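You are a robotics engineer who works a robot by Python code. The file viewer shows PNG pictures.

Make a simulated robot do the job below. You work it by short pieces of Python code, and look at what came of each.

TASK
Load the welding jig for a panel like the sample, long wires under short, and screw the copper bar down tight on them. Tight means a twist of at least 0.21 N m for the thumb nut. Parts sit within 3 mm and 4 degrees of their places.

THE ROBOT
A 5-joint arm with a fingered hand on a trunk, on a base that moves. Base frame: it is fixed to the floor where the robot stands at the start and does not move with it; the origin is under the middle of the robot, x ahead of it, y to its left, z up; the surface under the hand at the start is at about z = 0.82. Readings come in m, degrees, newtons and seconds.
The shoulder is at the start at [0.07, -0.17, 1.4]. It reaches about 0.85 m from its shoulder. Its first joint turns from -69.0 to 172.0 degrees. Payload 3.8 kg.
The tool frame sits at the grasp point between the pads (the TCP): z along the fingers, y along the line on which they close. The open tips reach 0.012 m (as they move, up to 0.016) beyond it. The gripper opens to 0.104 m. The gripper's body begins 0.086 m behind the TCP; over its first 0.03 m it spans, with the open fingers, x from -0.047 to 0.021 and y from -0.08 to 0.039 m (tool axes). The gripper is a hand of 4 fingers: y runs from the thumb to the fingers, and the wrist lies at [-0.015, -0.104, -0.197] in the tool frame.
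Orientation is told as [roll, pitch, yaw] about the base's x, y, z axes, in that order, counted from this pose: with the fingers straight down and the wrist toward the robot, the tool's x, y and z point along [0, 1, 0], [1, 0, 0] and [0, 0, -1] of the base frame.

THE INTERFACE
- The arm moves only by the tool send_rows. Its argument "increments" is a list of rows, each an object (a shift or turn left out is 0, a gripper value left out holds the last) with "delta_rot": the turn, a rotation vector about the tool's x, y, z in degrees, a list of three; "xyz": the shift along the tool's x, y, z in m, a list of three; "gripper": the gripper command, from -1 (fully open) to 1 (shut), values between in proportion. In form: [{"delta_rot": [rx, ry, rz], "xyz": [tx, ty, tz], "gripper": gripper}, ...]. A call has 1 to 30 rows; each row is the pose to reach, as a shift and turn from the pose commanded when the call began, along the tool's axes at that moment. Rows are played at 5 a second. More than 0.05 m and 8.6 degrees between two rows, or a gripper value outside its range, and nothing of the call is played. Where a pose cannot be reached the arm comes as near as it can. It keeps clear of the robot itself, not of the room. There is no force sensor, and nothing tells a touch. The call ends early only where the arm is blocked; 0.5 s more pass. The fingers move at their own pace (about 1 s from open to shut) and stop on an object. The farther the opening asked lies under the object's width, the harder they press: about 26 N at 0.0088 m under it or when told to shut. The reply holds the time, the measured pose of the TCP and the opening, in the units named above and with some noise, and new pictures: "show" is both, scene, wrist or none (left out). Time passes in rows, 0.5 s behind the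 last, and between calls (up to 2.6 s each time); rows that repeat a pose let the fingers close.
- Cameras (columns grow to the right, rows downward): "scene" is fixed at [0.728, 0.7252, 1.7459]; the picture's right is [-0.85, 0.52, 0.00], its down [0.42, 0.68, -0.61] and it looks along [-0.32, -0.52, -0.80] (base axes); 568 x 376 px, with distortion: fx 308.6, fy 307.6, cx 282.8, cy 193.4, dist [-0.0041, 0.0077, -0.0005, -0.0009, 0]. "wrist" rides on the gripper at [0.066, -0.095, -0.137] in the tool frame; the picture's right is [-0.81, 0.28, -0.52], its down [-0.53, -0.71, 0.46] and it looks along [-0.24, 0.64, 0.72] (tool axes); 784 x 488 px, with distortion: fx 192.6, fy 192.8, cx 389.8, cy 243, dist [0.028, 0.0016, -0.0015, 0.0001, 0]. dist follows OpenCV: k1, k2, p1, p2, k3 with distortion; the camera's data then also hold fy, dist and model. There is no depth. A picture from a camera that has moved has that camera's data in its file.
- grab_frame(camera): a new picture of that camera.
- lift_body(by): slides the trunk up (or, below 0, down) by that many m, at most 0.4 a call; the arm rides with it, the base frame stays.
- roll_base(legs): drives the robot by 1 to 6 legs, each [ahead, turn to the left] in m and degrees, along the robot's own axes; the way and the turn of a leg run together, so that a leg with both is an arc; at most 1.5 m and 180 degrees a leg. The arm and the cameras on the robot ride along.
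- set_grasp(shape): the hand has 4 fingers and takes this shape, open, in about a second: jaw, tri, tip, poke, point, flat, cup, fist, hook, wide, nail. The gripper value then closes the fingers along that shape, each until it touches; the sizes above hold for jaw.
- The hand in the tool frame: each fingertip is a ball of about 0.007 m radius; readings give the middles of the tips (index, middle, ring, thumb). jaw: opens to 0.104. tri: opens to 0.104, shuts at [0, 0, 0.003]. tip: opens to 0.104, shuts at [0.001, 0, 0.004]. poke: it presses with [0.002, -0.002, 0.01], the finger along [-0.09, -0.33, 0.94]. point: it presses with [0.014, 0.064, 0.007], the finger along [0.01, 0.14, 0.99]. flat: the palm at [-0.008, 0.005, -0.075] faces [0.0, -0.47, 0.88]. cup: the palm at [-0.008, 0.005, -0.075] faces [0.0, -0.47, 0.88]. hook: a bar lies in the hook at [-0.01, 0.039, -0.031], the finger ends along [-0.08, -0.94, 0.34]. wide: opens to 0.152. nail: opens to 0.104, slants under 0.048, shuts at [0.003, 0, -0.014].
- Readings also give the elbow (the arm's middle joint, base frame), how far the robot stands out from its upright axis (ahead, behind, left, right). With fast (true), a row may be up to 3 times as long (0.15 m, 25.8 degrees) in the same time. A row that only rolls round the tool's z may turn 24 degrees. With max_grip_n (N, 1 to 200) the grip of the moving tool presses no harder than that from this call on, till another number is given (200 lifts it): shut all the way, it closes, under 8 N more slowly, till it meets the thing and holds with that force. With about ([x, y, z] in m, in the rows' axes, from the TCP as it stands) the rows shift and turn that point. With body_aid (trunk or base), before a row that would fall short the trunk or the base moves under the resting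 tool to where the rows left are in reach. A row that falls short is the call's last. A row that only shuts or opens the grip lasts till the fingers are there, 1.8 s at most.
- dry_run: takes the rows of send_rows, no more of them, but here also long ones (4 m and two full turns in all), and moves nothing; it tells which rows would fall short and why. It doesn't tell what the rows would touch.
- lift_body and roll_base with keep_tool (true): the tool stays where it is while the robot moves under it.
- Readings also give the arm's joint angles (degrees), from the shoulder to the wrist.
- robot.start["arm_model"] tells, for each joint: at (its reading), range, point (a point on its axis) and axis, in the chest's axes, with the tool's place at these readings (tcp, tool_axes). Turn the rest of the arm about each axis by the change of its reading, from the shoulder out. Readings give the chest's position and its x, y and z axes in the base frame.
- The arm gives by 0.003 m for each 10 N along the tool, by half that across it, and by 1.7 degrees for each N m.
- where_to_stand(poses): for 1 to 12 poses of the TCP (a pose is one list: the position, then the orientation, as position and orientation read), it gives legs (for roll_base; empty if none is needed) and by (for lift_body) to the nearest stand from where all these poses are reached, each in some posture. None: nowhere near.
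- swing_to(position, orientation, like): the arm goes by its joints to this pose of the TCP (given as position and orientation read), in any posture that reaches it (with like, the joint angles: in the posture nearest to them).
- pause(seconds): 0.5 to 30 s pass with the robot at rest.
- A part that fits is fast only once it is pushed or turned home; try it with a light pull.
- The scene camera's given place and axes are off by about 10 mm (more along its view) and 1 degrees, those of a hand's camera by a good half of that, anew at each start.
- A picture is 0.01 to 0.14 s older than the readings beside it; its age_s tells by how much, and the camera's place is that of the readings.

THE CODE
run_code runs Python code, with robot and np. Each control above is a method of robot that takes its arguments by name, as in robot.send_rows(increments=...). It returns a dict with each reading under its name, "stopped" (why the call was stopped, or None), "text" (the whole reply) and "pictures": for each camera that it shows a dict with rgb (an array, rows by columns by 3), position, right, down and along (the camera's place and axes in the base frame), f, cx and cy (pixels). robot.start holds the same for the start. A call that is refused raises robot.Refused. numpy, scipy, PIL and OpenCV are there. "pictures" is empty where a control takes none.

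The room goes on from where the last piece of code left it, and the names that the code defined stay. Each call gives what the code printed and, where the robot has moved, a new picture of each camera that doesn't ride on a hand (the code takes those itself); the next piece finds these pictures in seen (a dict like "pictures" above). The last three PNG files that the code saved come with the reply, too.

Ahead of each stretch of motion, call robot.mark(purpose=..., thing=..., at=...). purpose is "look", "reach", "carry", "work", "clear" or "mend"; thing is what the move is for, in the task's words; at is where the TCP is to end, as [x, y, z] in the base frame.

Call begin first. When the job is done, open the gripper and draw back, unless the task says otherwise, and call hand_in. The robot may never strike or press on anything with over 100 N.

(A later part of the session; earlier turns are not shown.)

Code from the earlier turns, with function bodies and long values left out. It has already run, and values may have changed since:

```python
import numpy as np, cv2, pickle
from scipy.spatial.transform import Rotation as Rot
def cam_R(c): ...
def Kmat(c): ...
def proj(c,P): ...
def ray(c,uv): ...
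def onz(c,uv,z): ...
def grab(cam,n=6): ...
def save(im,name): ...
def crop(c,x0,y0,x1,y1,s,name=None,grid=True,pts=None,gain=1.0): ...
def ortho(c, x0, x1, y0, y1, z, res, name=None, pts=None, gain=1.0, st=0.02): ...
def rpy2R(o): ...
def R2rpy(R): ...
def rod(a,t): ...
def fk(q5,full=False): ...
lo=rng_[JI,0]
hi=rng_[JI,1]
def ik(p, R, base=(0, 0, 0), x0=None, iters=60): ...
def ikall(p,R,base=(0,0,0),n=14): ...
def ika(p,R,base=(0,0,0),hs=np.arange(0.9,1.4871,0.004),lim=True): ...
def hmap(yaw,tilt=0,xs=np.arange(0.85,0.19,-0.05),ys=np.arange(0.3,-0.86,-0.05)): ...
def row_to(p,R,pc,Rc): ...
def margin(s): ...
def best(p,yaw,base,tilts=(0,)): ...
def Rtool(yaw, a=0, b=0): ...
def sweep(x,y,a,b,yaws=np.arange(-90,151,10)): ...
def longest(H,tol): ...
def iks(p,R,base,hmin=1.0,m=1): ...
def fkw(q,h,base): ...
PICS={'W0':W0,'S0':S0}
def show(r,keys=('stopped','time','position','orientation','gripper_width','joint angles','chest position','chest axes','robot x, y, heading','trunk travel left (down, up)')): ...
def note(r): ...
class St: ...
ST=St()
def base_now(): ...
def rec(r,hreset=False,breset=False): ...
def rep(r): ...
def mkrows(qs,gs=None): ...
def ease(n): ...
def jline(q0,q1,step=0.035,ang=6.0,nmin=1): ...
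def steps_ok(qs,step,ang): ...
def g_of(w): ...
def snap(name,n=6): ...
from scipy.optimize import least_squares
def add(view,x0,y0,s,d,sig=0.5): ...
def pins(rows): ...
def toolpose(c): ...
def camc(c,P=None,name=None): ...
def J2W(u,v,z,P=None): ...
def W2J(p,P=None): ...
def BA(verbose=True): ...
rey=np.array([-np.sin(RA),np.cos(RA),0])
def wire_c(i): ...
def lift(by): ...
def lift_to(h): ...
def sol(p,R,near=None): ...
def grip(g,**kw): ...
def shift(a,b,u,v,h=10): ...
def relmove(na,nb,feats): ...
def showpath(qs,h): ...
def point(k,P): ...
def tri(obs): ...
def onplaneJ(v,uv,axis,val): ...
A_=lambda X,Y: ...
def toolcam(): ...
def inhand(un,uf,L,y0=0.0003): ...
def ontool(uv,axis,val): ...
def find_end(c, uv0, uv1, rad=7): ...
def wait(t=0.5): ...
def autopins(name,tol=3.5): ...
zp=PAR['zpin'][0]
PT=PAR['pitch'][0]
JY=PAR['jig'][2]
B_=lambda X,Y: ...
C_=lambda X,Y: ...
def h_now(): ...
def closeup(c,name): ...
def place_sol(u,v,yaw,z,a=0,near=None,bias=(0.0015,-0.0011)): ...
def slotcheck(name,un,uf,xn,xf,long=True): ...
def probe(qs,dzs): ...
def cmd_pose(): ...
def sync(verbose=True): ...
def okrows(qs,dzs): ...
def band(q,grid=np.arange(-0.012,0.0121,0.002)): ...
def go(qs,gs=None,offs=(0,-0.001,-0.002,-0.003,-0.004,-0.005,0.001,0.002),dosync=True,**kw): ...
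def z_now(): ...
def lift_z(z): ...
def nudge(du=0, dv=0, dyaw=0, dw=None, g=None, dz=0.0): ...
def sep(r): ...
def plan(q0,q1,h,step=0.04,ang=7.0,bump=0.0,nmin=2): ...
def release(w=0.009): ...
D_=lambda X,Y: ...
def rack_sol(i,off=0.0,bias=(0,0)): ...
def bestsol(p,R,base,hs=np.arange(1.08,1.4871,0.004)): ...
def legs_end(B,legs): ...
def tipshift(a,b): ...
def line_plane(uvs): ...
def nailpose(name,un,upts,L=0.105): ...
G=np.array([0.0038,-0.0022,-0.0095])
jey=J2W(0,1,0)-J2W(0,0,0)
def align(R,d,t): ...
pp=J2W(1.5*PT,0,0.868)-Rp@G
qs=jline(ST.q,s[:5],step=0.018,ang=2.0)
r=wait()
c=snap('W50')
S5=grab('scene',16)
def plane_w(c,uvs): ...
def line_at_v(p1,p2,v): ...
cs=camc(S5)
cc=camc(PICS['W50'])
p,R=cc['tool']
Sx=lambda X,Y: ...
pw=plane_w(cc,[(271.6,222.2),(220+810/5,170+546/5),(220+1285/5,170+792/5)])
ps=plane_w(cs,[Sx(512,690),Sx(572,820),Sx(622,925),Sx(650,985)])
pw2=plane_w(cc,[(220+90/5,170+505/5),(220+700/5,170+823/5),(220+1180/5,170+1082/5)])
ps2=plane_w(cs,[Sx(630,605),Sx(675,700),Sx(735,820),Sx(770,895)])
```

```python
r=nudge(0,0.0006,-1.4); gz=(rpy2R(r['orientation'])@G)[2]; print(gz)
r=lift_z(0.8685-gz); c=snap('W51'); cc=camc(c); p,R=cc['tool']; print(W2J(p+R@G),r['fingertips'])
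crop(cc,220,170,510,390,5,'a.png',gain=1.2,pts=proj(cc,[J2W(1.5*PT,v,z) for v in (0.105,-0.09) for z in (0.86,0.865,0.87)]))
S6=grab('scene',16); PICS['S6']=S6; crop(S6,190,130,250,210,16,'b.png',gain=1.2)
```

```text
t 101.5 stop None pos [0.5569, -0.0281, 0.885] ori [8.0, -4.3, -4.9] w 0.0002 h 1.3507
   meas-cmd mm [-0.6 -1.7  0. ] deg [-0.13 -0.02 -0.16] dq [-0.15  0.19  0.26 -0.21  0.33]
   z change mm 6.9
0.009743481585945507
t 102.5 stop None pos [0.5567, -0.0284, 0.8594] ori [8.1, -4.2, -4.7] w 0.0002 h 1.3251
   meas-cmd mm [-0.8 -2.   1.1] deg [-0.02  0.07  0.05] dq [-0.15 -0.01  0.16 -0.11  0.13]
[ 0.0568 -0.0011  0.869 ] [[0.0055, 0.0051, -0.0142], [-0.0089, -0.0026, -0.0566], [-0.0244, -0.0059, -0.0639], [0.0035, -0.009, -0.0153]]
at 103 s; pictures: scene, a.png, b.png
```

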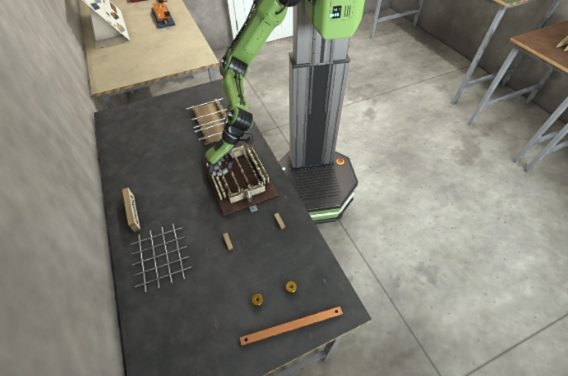

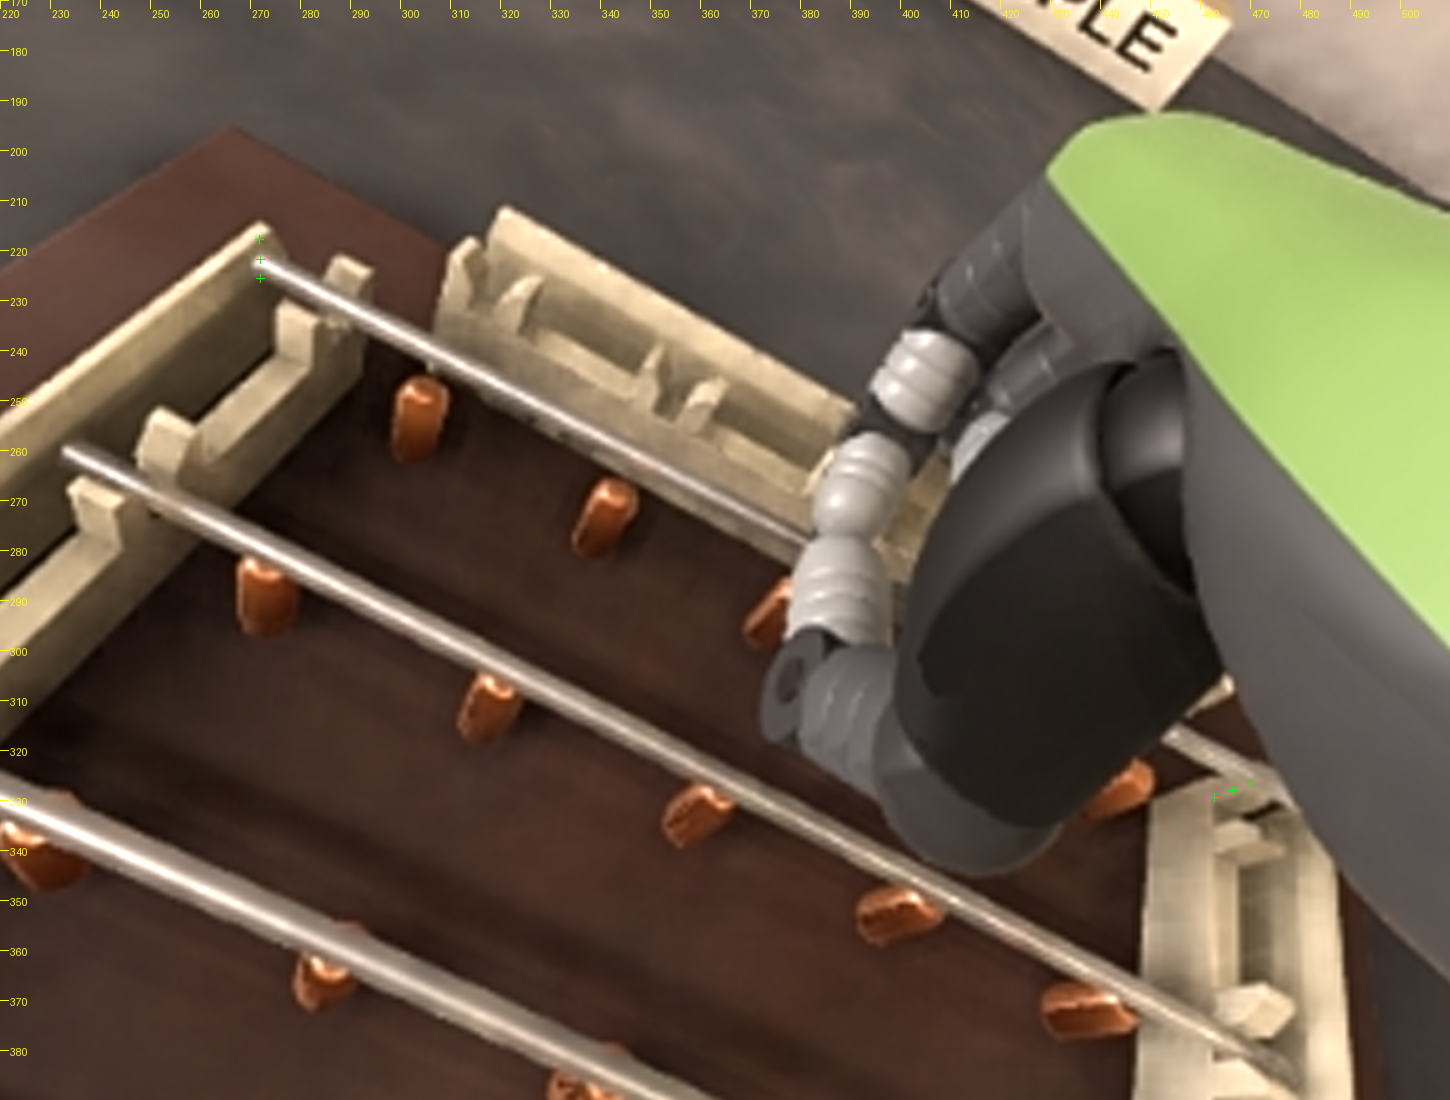

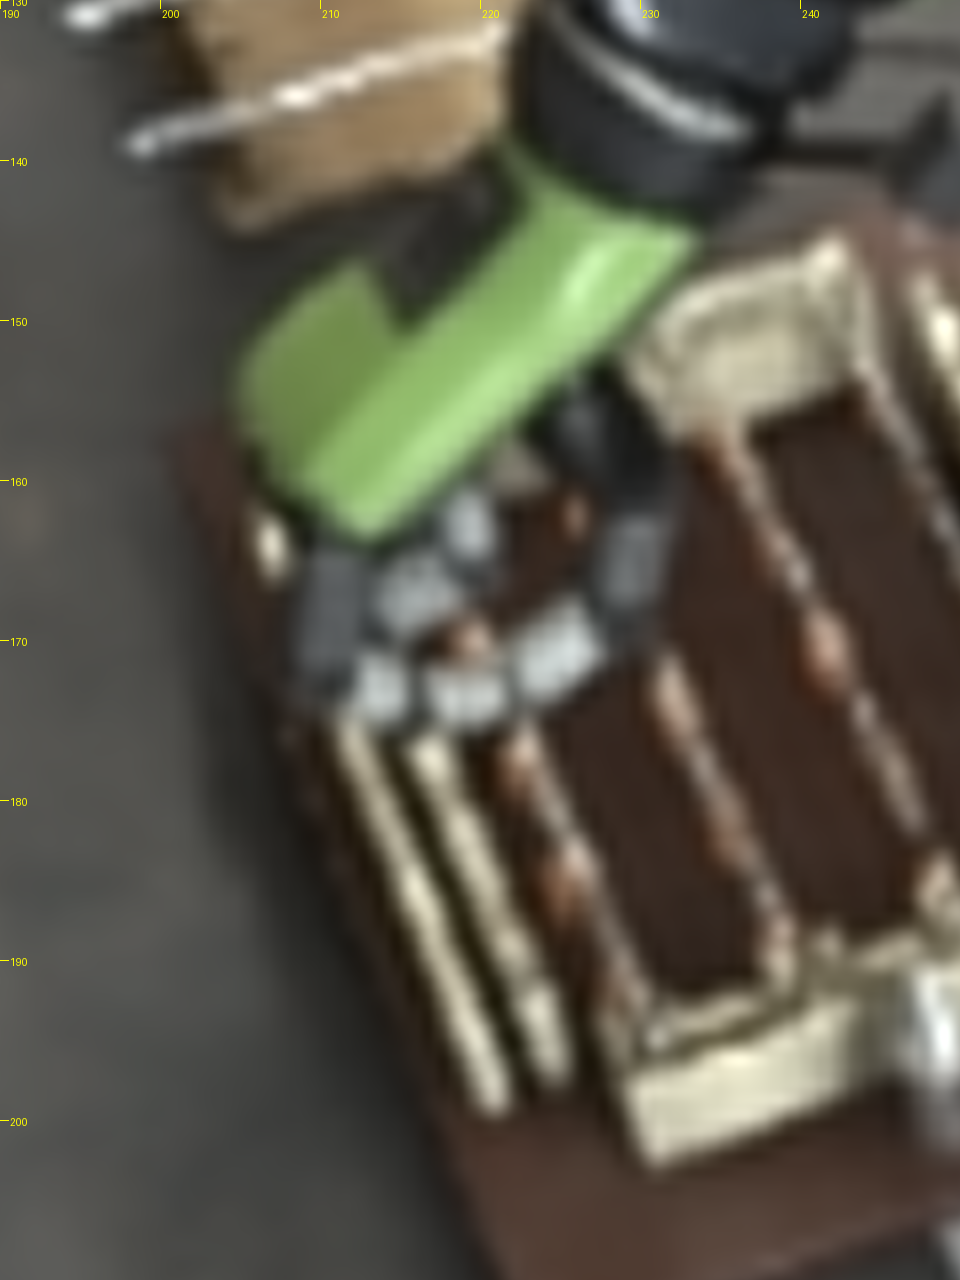

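```python
r=lift(-0.003); c=snap('W52'); crop(c,220,170,510,390,4,'a.png',gain=1.2); print(tipshift('W51','W52')[:2])
robot.mark(purpose='clear',thing='long wire',at=J2W(1.5*PT,0,0.91).tolist())
r=robot.send_rows(increments=[{'gripper':g_of(x)} for x in (0.004,0.008,0.012,0.012)]); rec(r); rep(r); print(r['fingertips'])
c=snap('W53'); crop(c,220,170,510,390,5,'b.png',gain=1.2)
```

```text
t 103.2 stop None pos [0.5556, -0.0276, 0.8564] ori [8.2, -4.3, -4.9] w 0.0002 h 1.3214
   meas-cmd mm [-1.9 -1.1  1.2] deg [ 0.07 -0.04 -0.14] dq [-0.15  0.09  0.26 -0.21  0.23]
[array([ 0.01, -0.08,  1.  ]), array([ 0.03, -0.05,  0.99])]
t 105.2 stop None pos [0.5553, -0.0274, 0.8569] ori [8.1, -4.4, -4.8] w 0.0138 h 1.3217
   meas-cmd mm [-2.2 -0.9  1.7] deg [-0.04 -0.13 -0.05] dq [-0.25  0.19  0.36 -0.11  0.23]
[[0.0024, 0.0146, -0.0143], [-0.008, -0.0036, -0.0479], [-0.0251, -0.0067, -0.0545], [0.0033, -0.0147, -0.0151]]
at 105 s; pictures: scene, a.png, b.png
```

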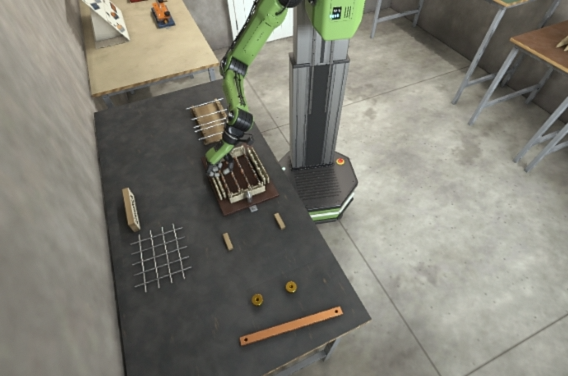

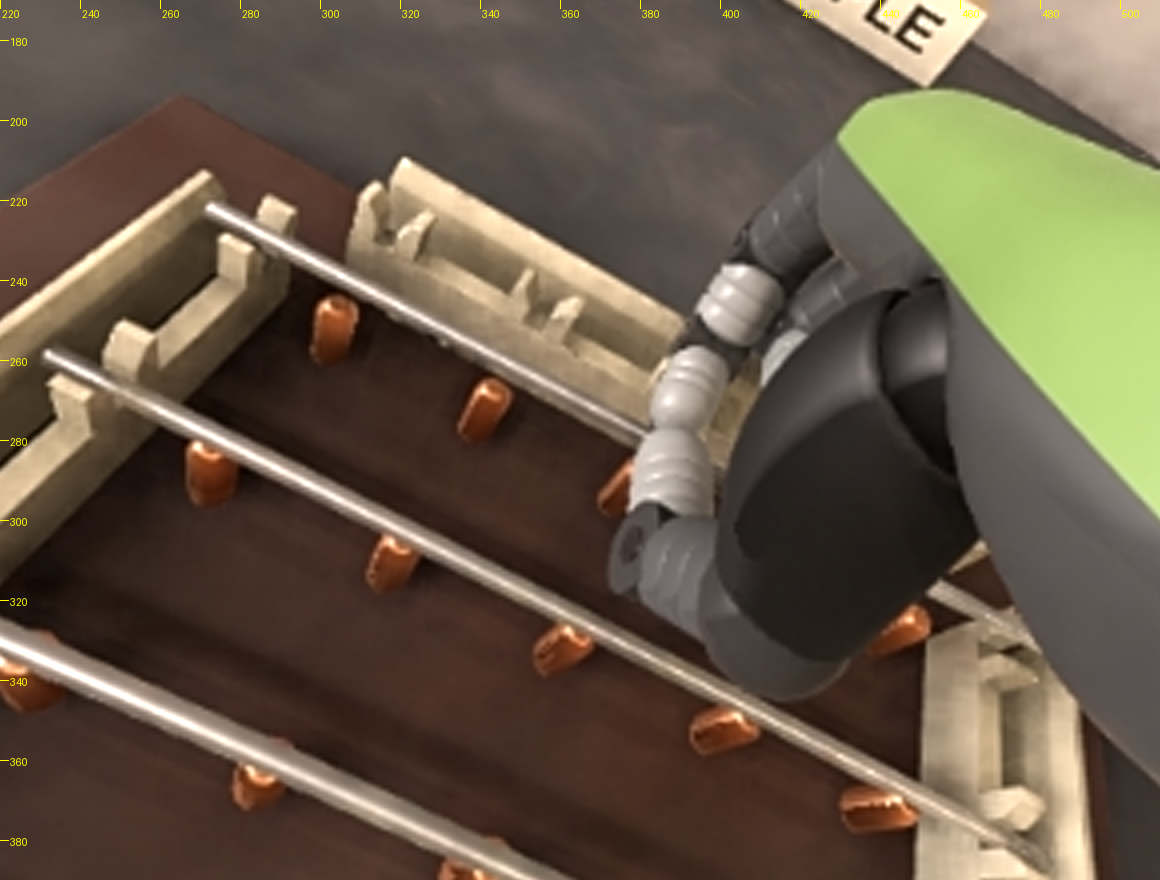

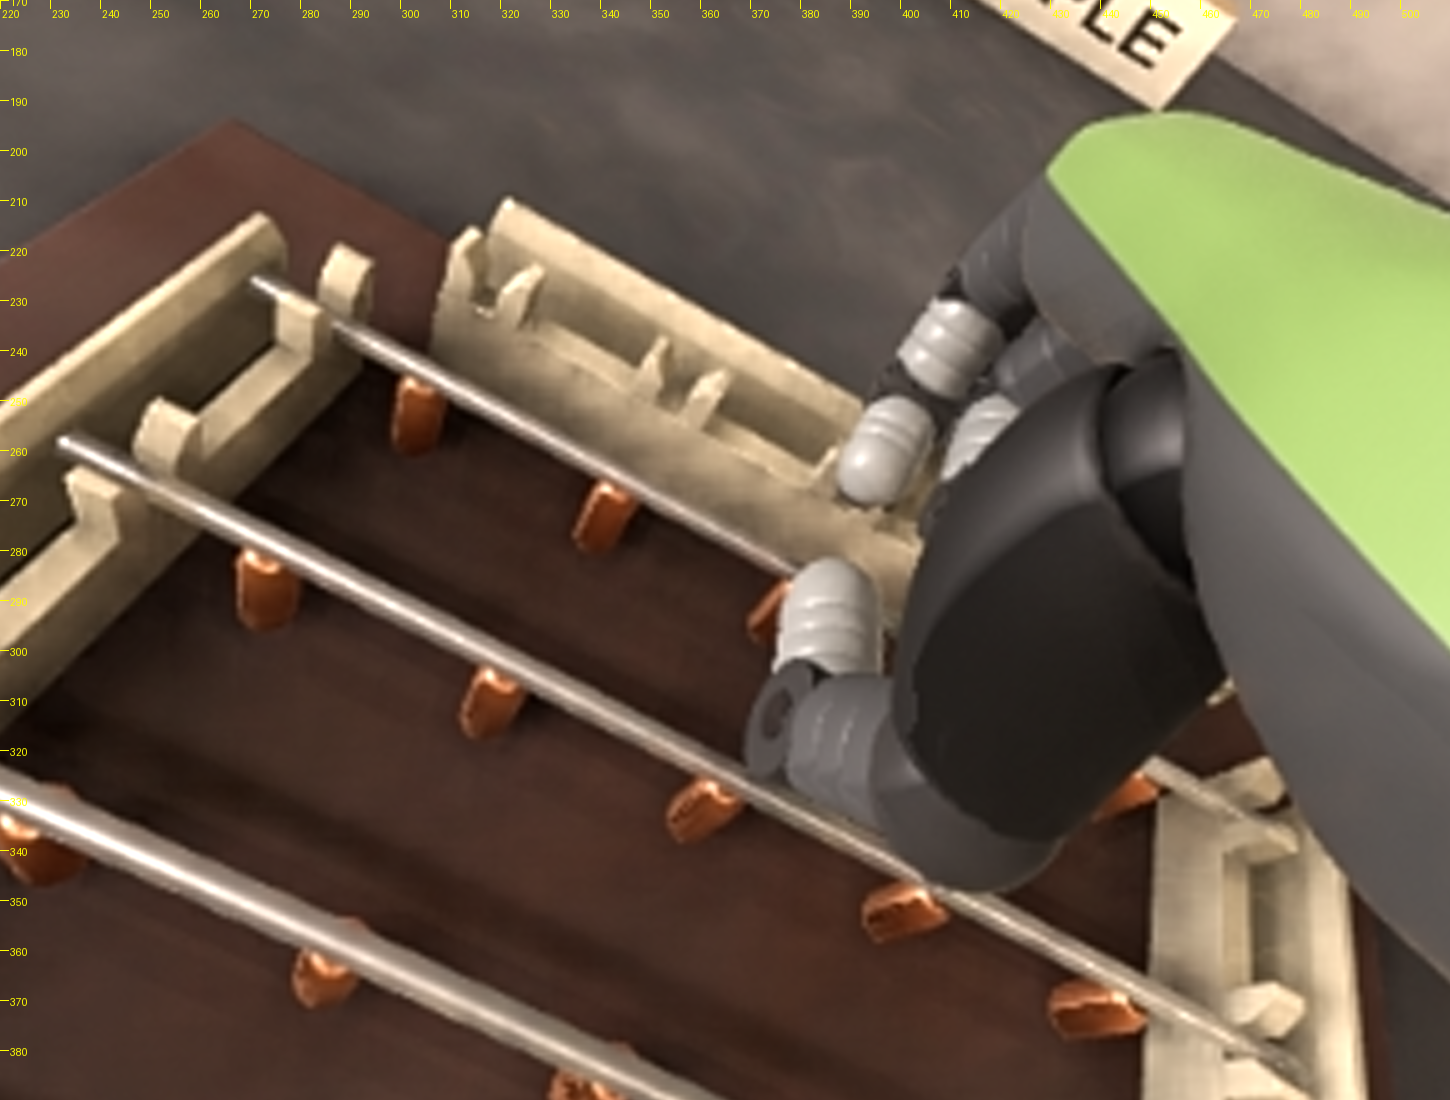

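```python
B=base_now(); NR=np.array([-58,65,80,20,50]); ZS=0.8455
def rack_sol(i,a=0,bias=(0,0)):
    p=wire_c(i)-0.0008*rey-np.array([bias[0],bias[1],0]); p[2]=ZS; return p,sol(p,Rtool(82.85,a),NR)
for i in (1,3,4,6,9): print(i,*rack_sol(i))
for v in range(-2,3): print(v,[(a,np.round(sol(J2W(0,v*PT,0.86),Rtool(JY+90,a),NR),2).tolist()) for a in (0,-10,10)])
pg,s=rack_sol(1)
r=lift_to(s[5]+0.05); c=snap('W54'); crop(c,100,170,510,488,3.5,'a.png',gain=1.2)
robot.mark(purpose='reach',thing='short wire',at=pg.tolist())
r=rec(robot.set_grasp(shape='tri')); print(r['fingertips'])
qs=plan(ST.q,s[:5],h_now(),step=0.045,ang=7.8); showpath(qs,h_now())
```

```text
1 [ 0.4675 -0.2571  0.8455] [-58.229   65.8186  84.8012  15.381   52.9712   1.3906]
3 [ 0.4613 -0.3093  0.8455] [-59.2317  60.9393  77.7995  22.8321  48.0104   1.4071]
4 [ 0.4578 -0.3363  0.8455] [-59.703   58.7937  73.972   26.8963  45.8265   1.4129]
6 [ 0.4515 -0.3884  0.8455] [-60.5077  55.3484  66.1371  35.1686  42.3157   1.4183]
9 [ 0.4413 -0.4687  0.8455] [-61.5251  51.3763  52.8378  49.0752  38.2607   1.4104]
-2 [(0, [-53.99, 90.13, 100.7, -1.43, 77.64, 1.31]), (-10, [-47.0, 75.58, 96.82, 4.84, 64.58, 1.32]), (10, [-61.98, 104.92, 100.48, -3.25, 91.15, 1.31])]
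-1 [(0, [-52.77, 97.58, 102.22, -2.87, 85.19, 1.28]), (-10, [-45.56, 82.54, 100.46, 0.93, 71.68, 1.29]), (10, [-61.02, 111.91, 100.05, -2.52, 98.19, 1.29])]
0 [(0, [-51.44, 105.38, 102.61, -2.99, 93.1, 1.25]), (-10, [-43.95, 90.56, 103.06, -1.77, 79.87, 1.25]), (10, [-59.99, 118.75, 98.65, -0.68, 105.1, 1.27])]
1 [(0, [-49.99, 113.26, 101.79, -1.69, 101.09, 1.22]), (-10, [-42.16, 99.44, 104.31, -2.87, 88.92, 1.21]), (10, [-58.87, 125.3, 96.29, 2.28, 111.72, 1.24])]
2 [(0, [-48.39, 120.98, 99.7, 1.13, 108.95, 1.18]), (-10, [-40.17, 108.78, 103.96, -2.03, 98.46, 1.16]), (10, [-57.63, 131.48, 92.95, 6.39, 117.98, 1.21])]
t 107.1 stop None pos [0.5575, -0.0284, 0.974] ori [8.1, -4.3, -5.0] w 0.013 h 1.4409
   meas-cmd mm [-0.  -1.8 -0.3] deg [-0.03 -0.03 -0.25] dq [-0.25  0.19  0.26 -0.11  0.33]
[[0.0068, 0.0547, 0.0044], [-0.0084, 0.0545, 0.0032], [-0.0251, -0.0067, -0.0545], [0.0011, -0.0577, 0.0021]]
[ -6.1  41.3  96.8 -75.1  82.5] [ 0.5667 -0.0434  0.9723] [ 5.1 -5.6 -3.2] wire slope 5.1
[ -7.9  43.5  96.  -74.5  80.4] [ 0.5783 -0.0647  0.971 ] [ 1.1 -7.  -1.1] wire slope 1.1
[-10.6  45.1  95.7 -69.   78.9] [ 0.5832 -0.0698  0.9665] [ 0.6 -8.4  3.8] wire slope 0.6
[-13.6  46.7  95.3 -62.2  77.3] [ 0.5852 -0.0728  0.9612] [ 0.4 -9.6  9.8] wire slope 0.4
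[-16.9  48.3  95.  -54.8  75.7] [ 0.584  -0.0758  0.9553] [  0.3 -10.6  16.4] wire slope 0.3
[-20.5  50.   94.6 -47.   74. ] [ 0.5792 -0.0795  0.949 ] [  0.1 -11.3  23.4] wire slope 0.1
[-24.3  51.7  94.2 -39.   72.2] [ 0.5708 -0.0848  0.9426] [ -0.1 -11.7  30.8] wire slope -0.1
[-28.3  53.6  93.8 -31.   70.3] [ 0.5592 -0.0926  0.9361] [ -0.3 -11.6  38.3] wire slope -0.3
[-32.5  55.5  93.2 -23.   68.3] [ 0.5452 -0.1036  0.9297] [ -0.4 -11.2  45.8] wire slope -0.4
[-36.7  57.4  92.6 -15.5  66.3] [ 0.5298 -0.1184  0.9234] [ -0.5 -10.2  53.1] wire slope -0.5
[-41.   59.4  91.7  -8.4  64. ] [ 0.5145 -0.1371  0.9175] [-0.6 -8.9 60. ] wire slope -0.6
[-45.2  61.3  90.6  -1.8  61.7] [ 0.5004 -0.1594  0.9119] [-0.5 -7.2 66.4] wire slope -0.5
[-49.3  63.1  89.2   4.   59.2] [ 0.4884 -0.185   0.9066] [-0.5 -5.3 72.1] wire slope -0.5
[-53.1  64.5  87.6   9.1  56.7] [ 0.4787 -0.2125  0.9019] [-0.3 -3.2 77. ] wire slope -0.3
[-56.1  65.4  86.1  12.8  54.6] [ 0.472  -0.2375  0.8981] [-0.2 -1.4 80.5] wire slope -0.2
[-58.2  65.8  84.8  15.4  53. ] [ 0.4675 -0.2572  0.8954] [-0.  -0.  82.8] wire slope -0.0
at 108 s; pictures: scene, a.png
```

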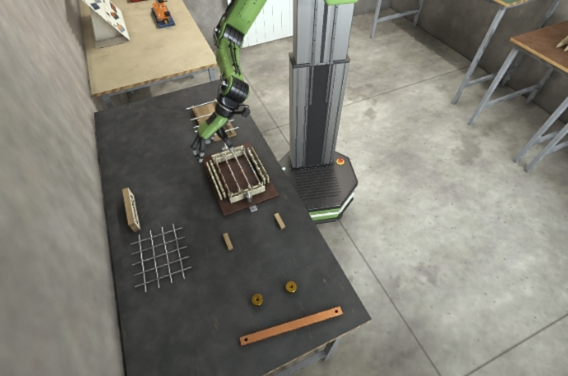

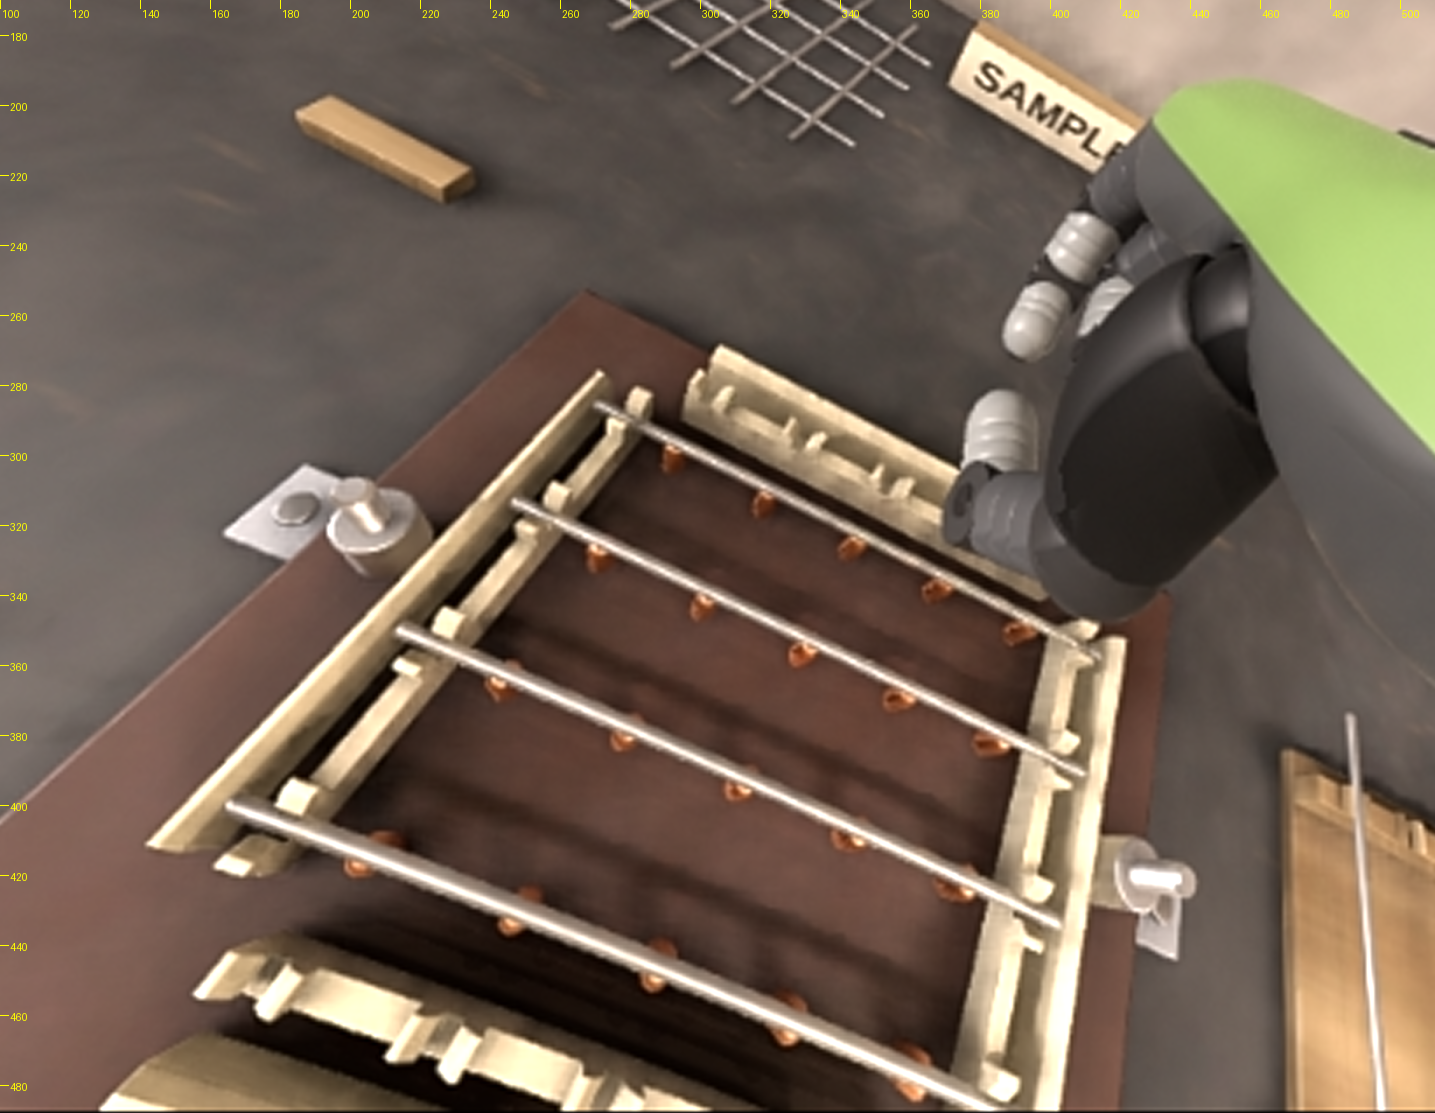

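```python
def closeup(c,name,L=0.086):
    cc=camc(c); p,R=cc['tool']
    crop(cc,260,190,480,360,5,name,pts=proj(cc,p+np.array([[x,0,-0.0065] for x in (L,0.04,0.02,-L)])@R.T),gain=1.15)
n=len(qs); r=go(qs,[min(g_of(0.013),-1+(k+1)*0.3) for k in range(n)]); print(np.array(r['position'])-pg)
r=lift_z(ZS); c=snap('W55'); closeup(c,'a.png')
```

```text
dz 0
t 112.5 stop None pos [0.468, -0.2571, 0.8955] ori [0.3, 0.0, 82.7] w 0.0122 h 1.4414
   meas-cmd mm [ 0.4  0.1 -0. ] deg [ 0.04  0.3  -0.15] dq [ 0.03  0.18 -0.    0.12  0.43]
[0.0005 0.     0.05  ]
t 113.5 stop None pos [0.4699, -0.2566, 0.8449] ori [0.3, 0.0, 82.7] w 0.0122 h 1.389
   meas-cmd mm [ 2.3  0.7 -0.2] deg [ 0.04  0.3  -0.15] dq [ 0.03  0.18 -0.1   0.12  0.53]
at 114 s; pictures: scene, a.png
```

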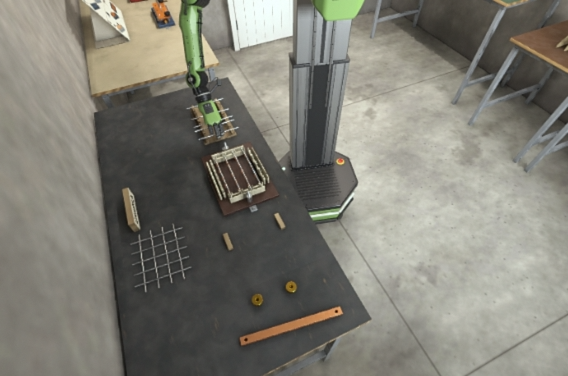

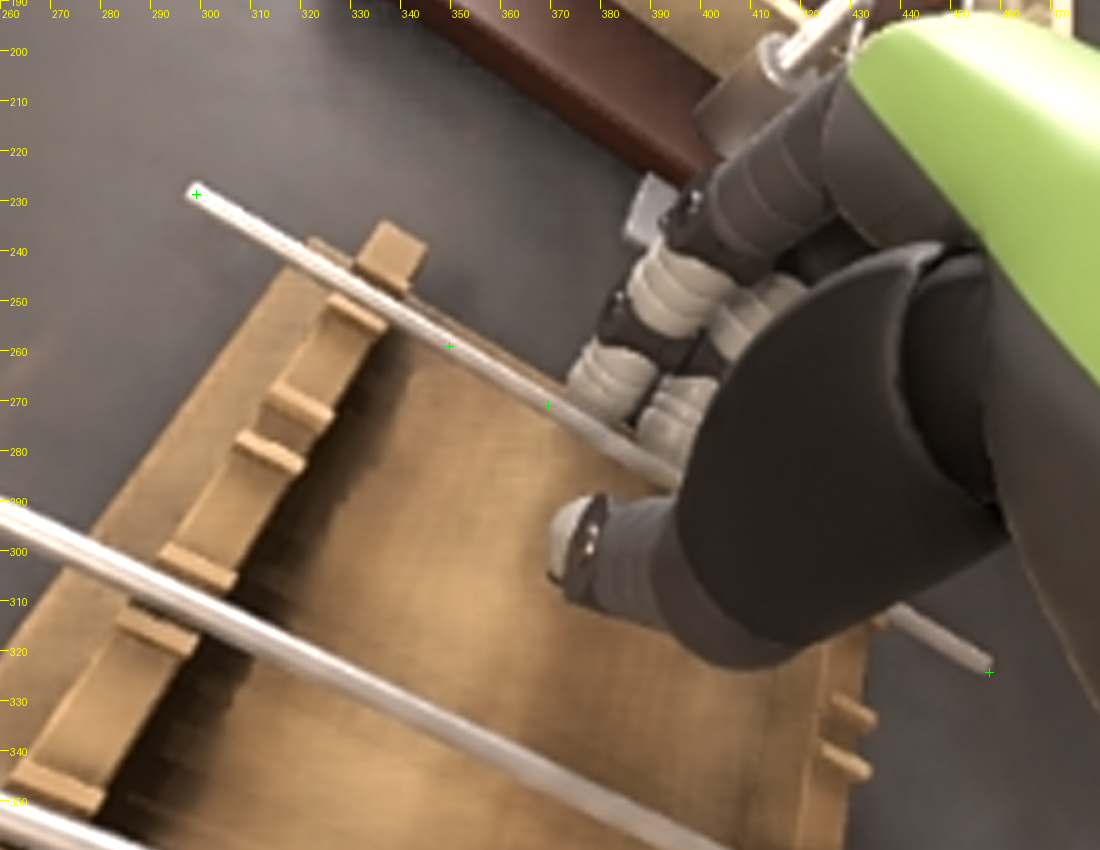

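```python
r=grip(1,max_grip_n=5); print(sep(r)); c=snap('W56'); closeup(c,'a.png')
```

```text
t 114.6 stop None pos [0.4687, -0.2559, 0.8463] ori [0.2, 0.0, 82.7] w 0.0 h 1.3906
   meas-cmd mm [1.1 1.4 1.1] deg [ 0.03  0.2  -0.15] dq [ 0.03  0.18 -0.1   0.12  0.43]
   tips [[0.0076, 0.0059, 0.0036], [-0.0087, 0.0061, 0.0026], [-0.0252, -0.0077, -0.0585], [0.0005, -0.0032, 0.0016]]
0.0092
at 115 s; pictures: scene, a.png
```

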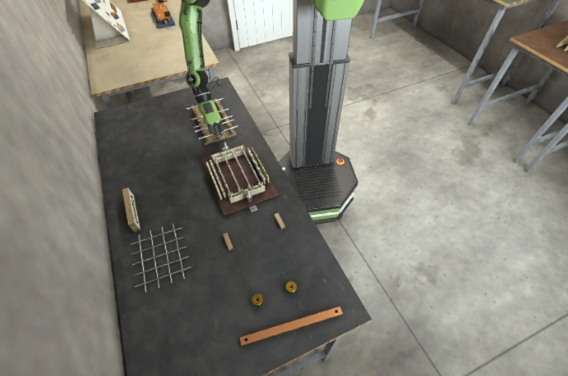

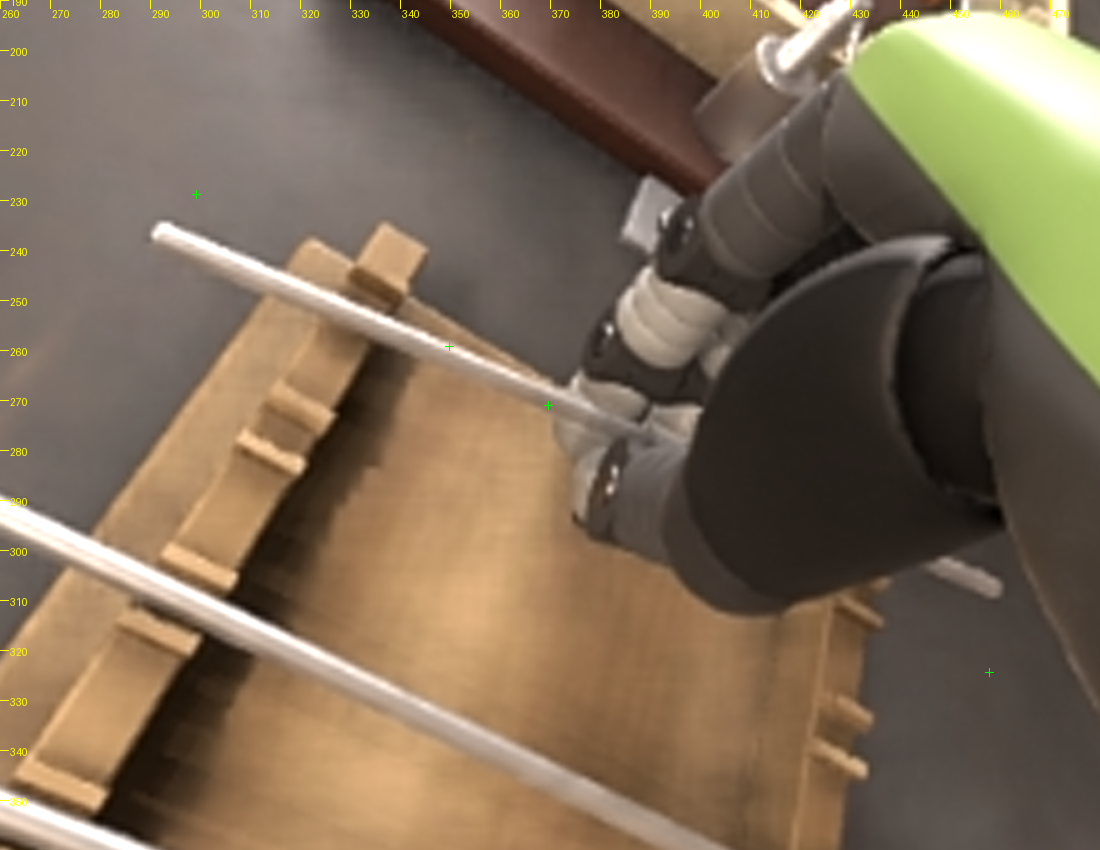

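```python
r=wait(); print(r['fingertips']); c=snap('W57'); closeup(c,'a.png'); crop(c,350,250,420,310,16,'c.png',gain=1.4)
S7=grab('scene',16); PICS['S7']=S7; crop(S7,185,100,255,150,18,'b.png',gain=1.0)
```

```text
t 115.1 stop None pos [0.4686, -0.256, 0.8463] ori [0.3, 0.0, 82.7] w 0.0 h 1.3906
   meas-cmd mm [1.  1.3 1.1] deg [ 0.04  0.3  -0.15] dq [ 0.03  0.18 -0.1   0.12  0.43]
[[0.0076, 0.0059, 0.0036], [-0.0075, 0.006, 0.0038], [-0.025, -0.0065, -0.0614], [0.0005, -0.0032, 0.0016]]
at 115 s; pictures: scene, a.png, c.png, b.png
```

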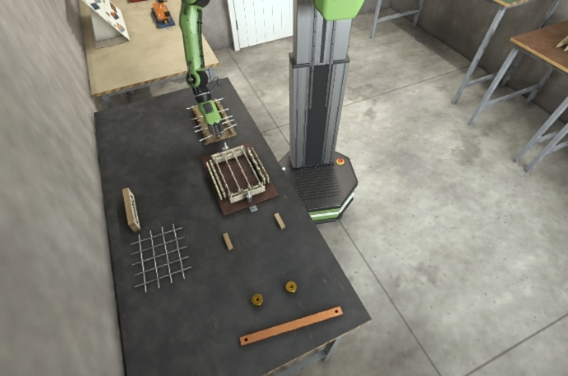

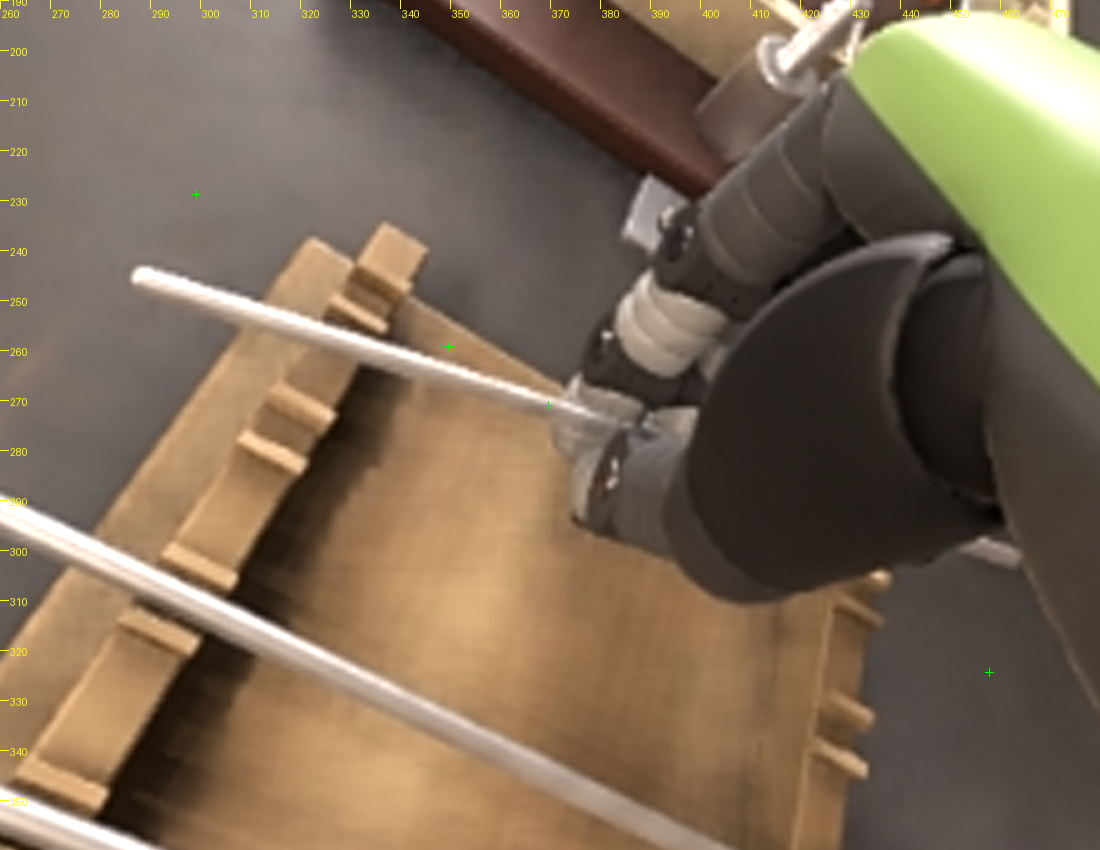

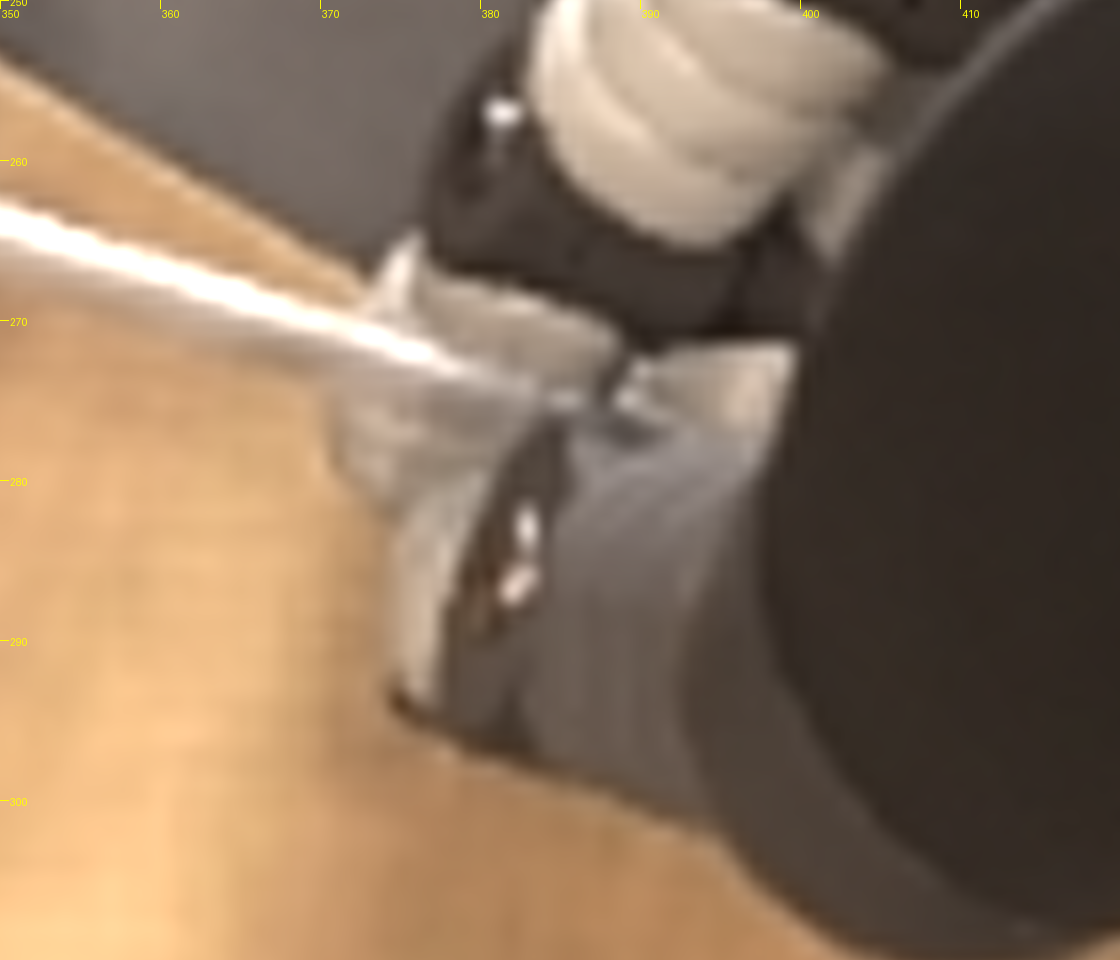

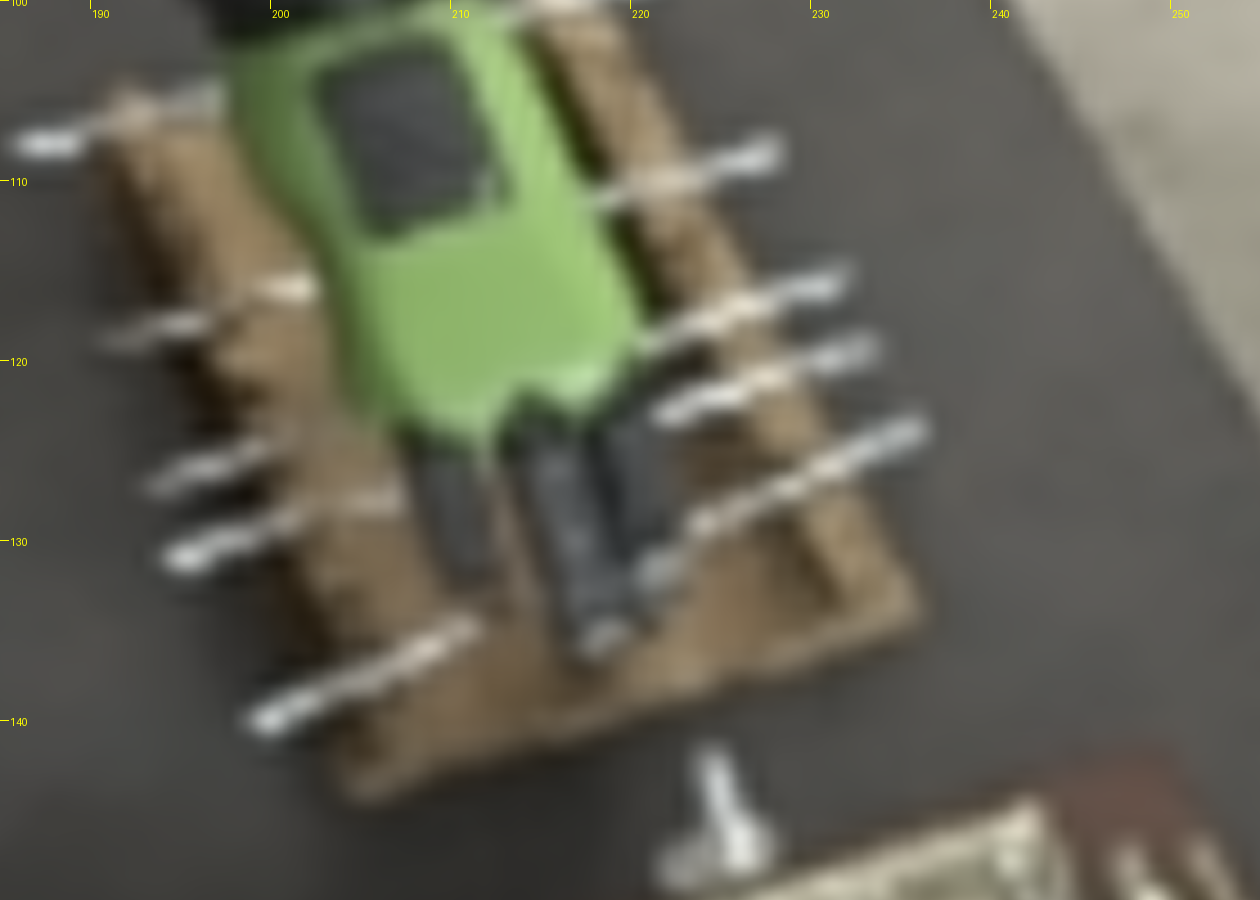

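```python
cc=camc(PICS['W57']); p,R=cc['tool']; cs=camc(S7)
Sy=lambda X,Y:(185+X/18,100+Y/18)
en=tri([('W57',(260+133/5,190+274/5)),('S7',Sy(925,428))]); print(R.T@(en-p))
ef=tri([('W57',(260+1022/5,190+556/5)),('S7',Sy(248,722))]); print(R.T@(ef-p), np.linalg.norm(en-ef))
print(R.T@(onz(cc,(260+352/5,190+346/5),0.8524)[0]-p))
B=base_now(); h=h_now(); p0,R0_=fkw(ST.q,h,B); piv=p0+R0_@np.array([0.055,-0.011,0])
for ang in (-5,-10,-14):
    D=rod([0,0,1],np.radians(ang)); x,e=ik(piv+D@(p0-piv),D@R0_,B,np.r_[ST.q,h]); print(ang,x,'z change',h-x[5])
```

```text
[ 0.0862 -0.0164 -0.0061]
[-0.0857  0.0225 -0.0151] 0.17648270198630223
[ 0.0537 -0.009  -0.0064]
-5 [-56.7312  62.8202  84.2524  12.8581  54.2032   1.3999] z change -0.009654434330495176
-10 [-55.0829  59.7073  83.5025  10.3575  55.2368   1.4106] z change -0.02026140024112899
-14 [-53.615   57.1123  82.6908   8.4144  55.8921   1.4199] z change -0.02959606665550174
at 115 s; pictures: none, as the robot has not moved
```

```python
def ik5(p,R,h,base,q0,w=(1,1,1)):
    # exact position, nearest orientation (weights about the tool's x, y, z)
    def f(q):
        pp,RR=fkw(q,h,base); return np.r_[(pp-p)/0.0002,np.array(w)*Rot.from_matrix(R.T@RR).as_rotvec(degrees=True)]
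    r=least_squares(f,q0,bounds=(lo,hi)); return r.x,r.fun[3:]/np.array(w)
for ang,dy in ((-13,-0.0125),(-9,-0.0125),(-6,-0.0125),(0,-0.0125)):
    q,e=ik5(p0+rey*dy+[0,0,-0.003],rod([0,0,1],np.radians(ang))@R0_,h,B,ST.q); print(ang,q,e,R2rpy(fkw(q,h,B)[1]))
```

```text
-13 [-59.9274  66.7464  86.0856  10.1993  64.7062] [ 4.2514  3.7338 -2.3374] [ 3.8263  4.1708 72.3282]
-9 [-59.4813  66.1268  84.9147  13.0184  60.7271] [ 2.7433  3.0529 -1.8992] [ 3.1001  2.6909 75.8223]
-6 [-59.2129  65.736   84.233   14.7366  57.8294] [ 1.7579  2.3053 -1.4315] [ 2.3277  1.7284 78.3164]
0 [-58.8404  65.1352  83.2798  17.3749  52.2373] [ 0.2035  0.3675 -0.2283] [ 0.3678  0.2028 83.0785]
at 115 s; pictures: none, as the robot has not moved
```

```python
import inspect
print(ST)
c=snap('m0')
```

```text
<St object at 0x7ff5164f9be0>
at 115 s; pictures: none, as the robot has not moved
```

```python
cc=camc(PICS['m0'])
crop(cc,0,0,784,488,1.6,'a.png',gain=1.1)
closeup(PICS['m0'],'b.png')
s=grab('scene',6); crop(s,300,0,568,200,5,'c.png')
print(cc['tool'], ST.q, h_now(), base_now())
```

```text
(array([ 0.4681, -0.2559,  0.8458]), array([[-0.9918,  0.1276, -0.0043],
       [ 0.1276,  0.9918,  0.001 ],
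       [ 0.0044,  0.0004, -1.    ]])) [-58.229   65.8186  84.8012  15.381   52.9712] 1.3902888888888891 (np.float64(-0.055608333333333336), np.float64(-0.24674583333333336), np.float64(67.32173840531443))
at 115 s; pictures: a.png, b.png, c.png
```

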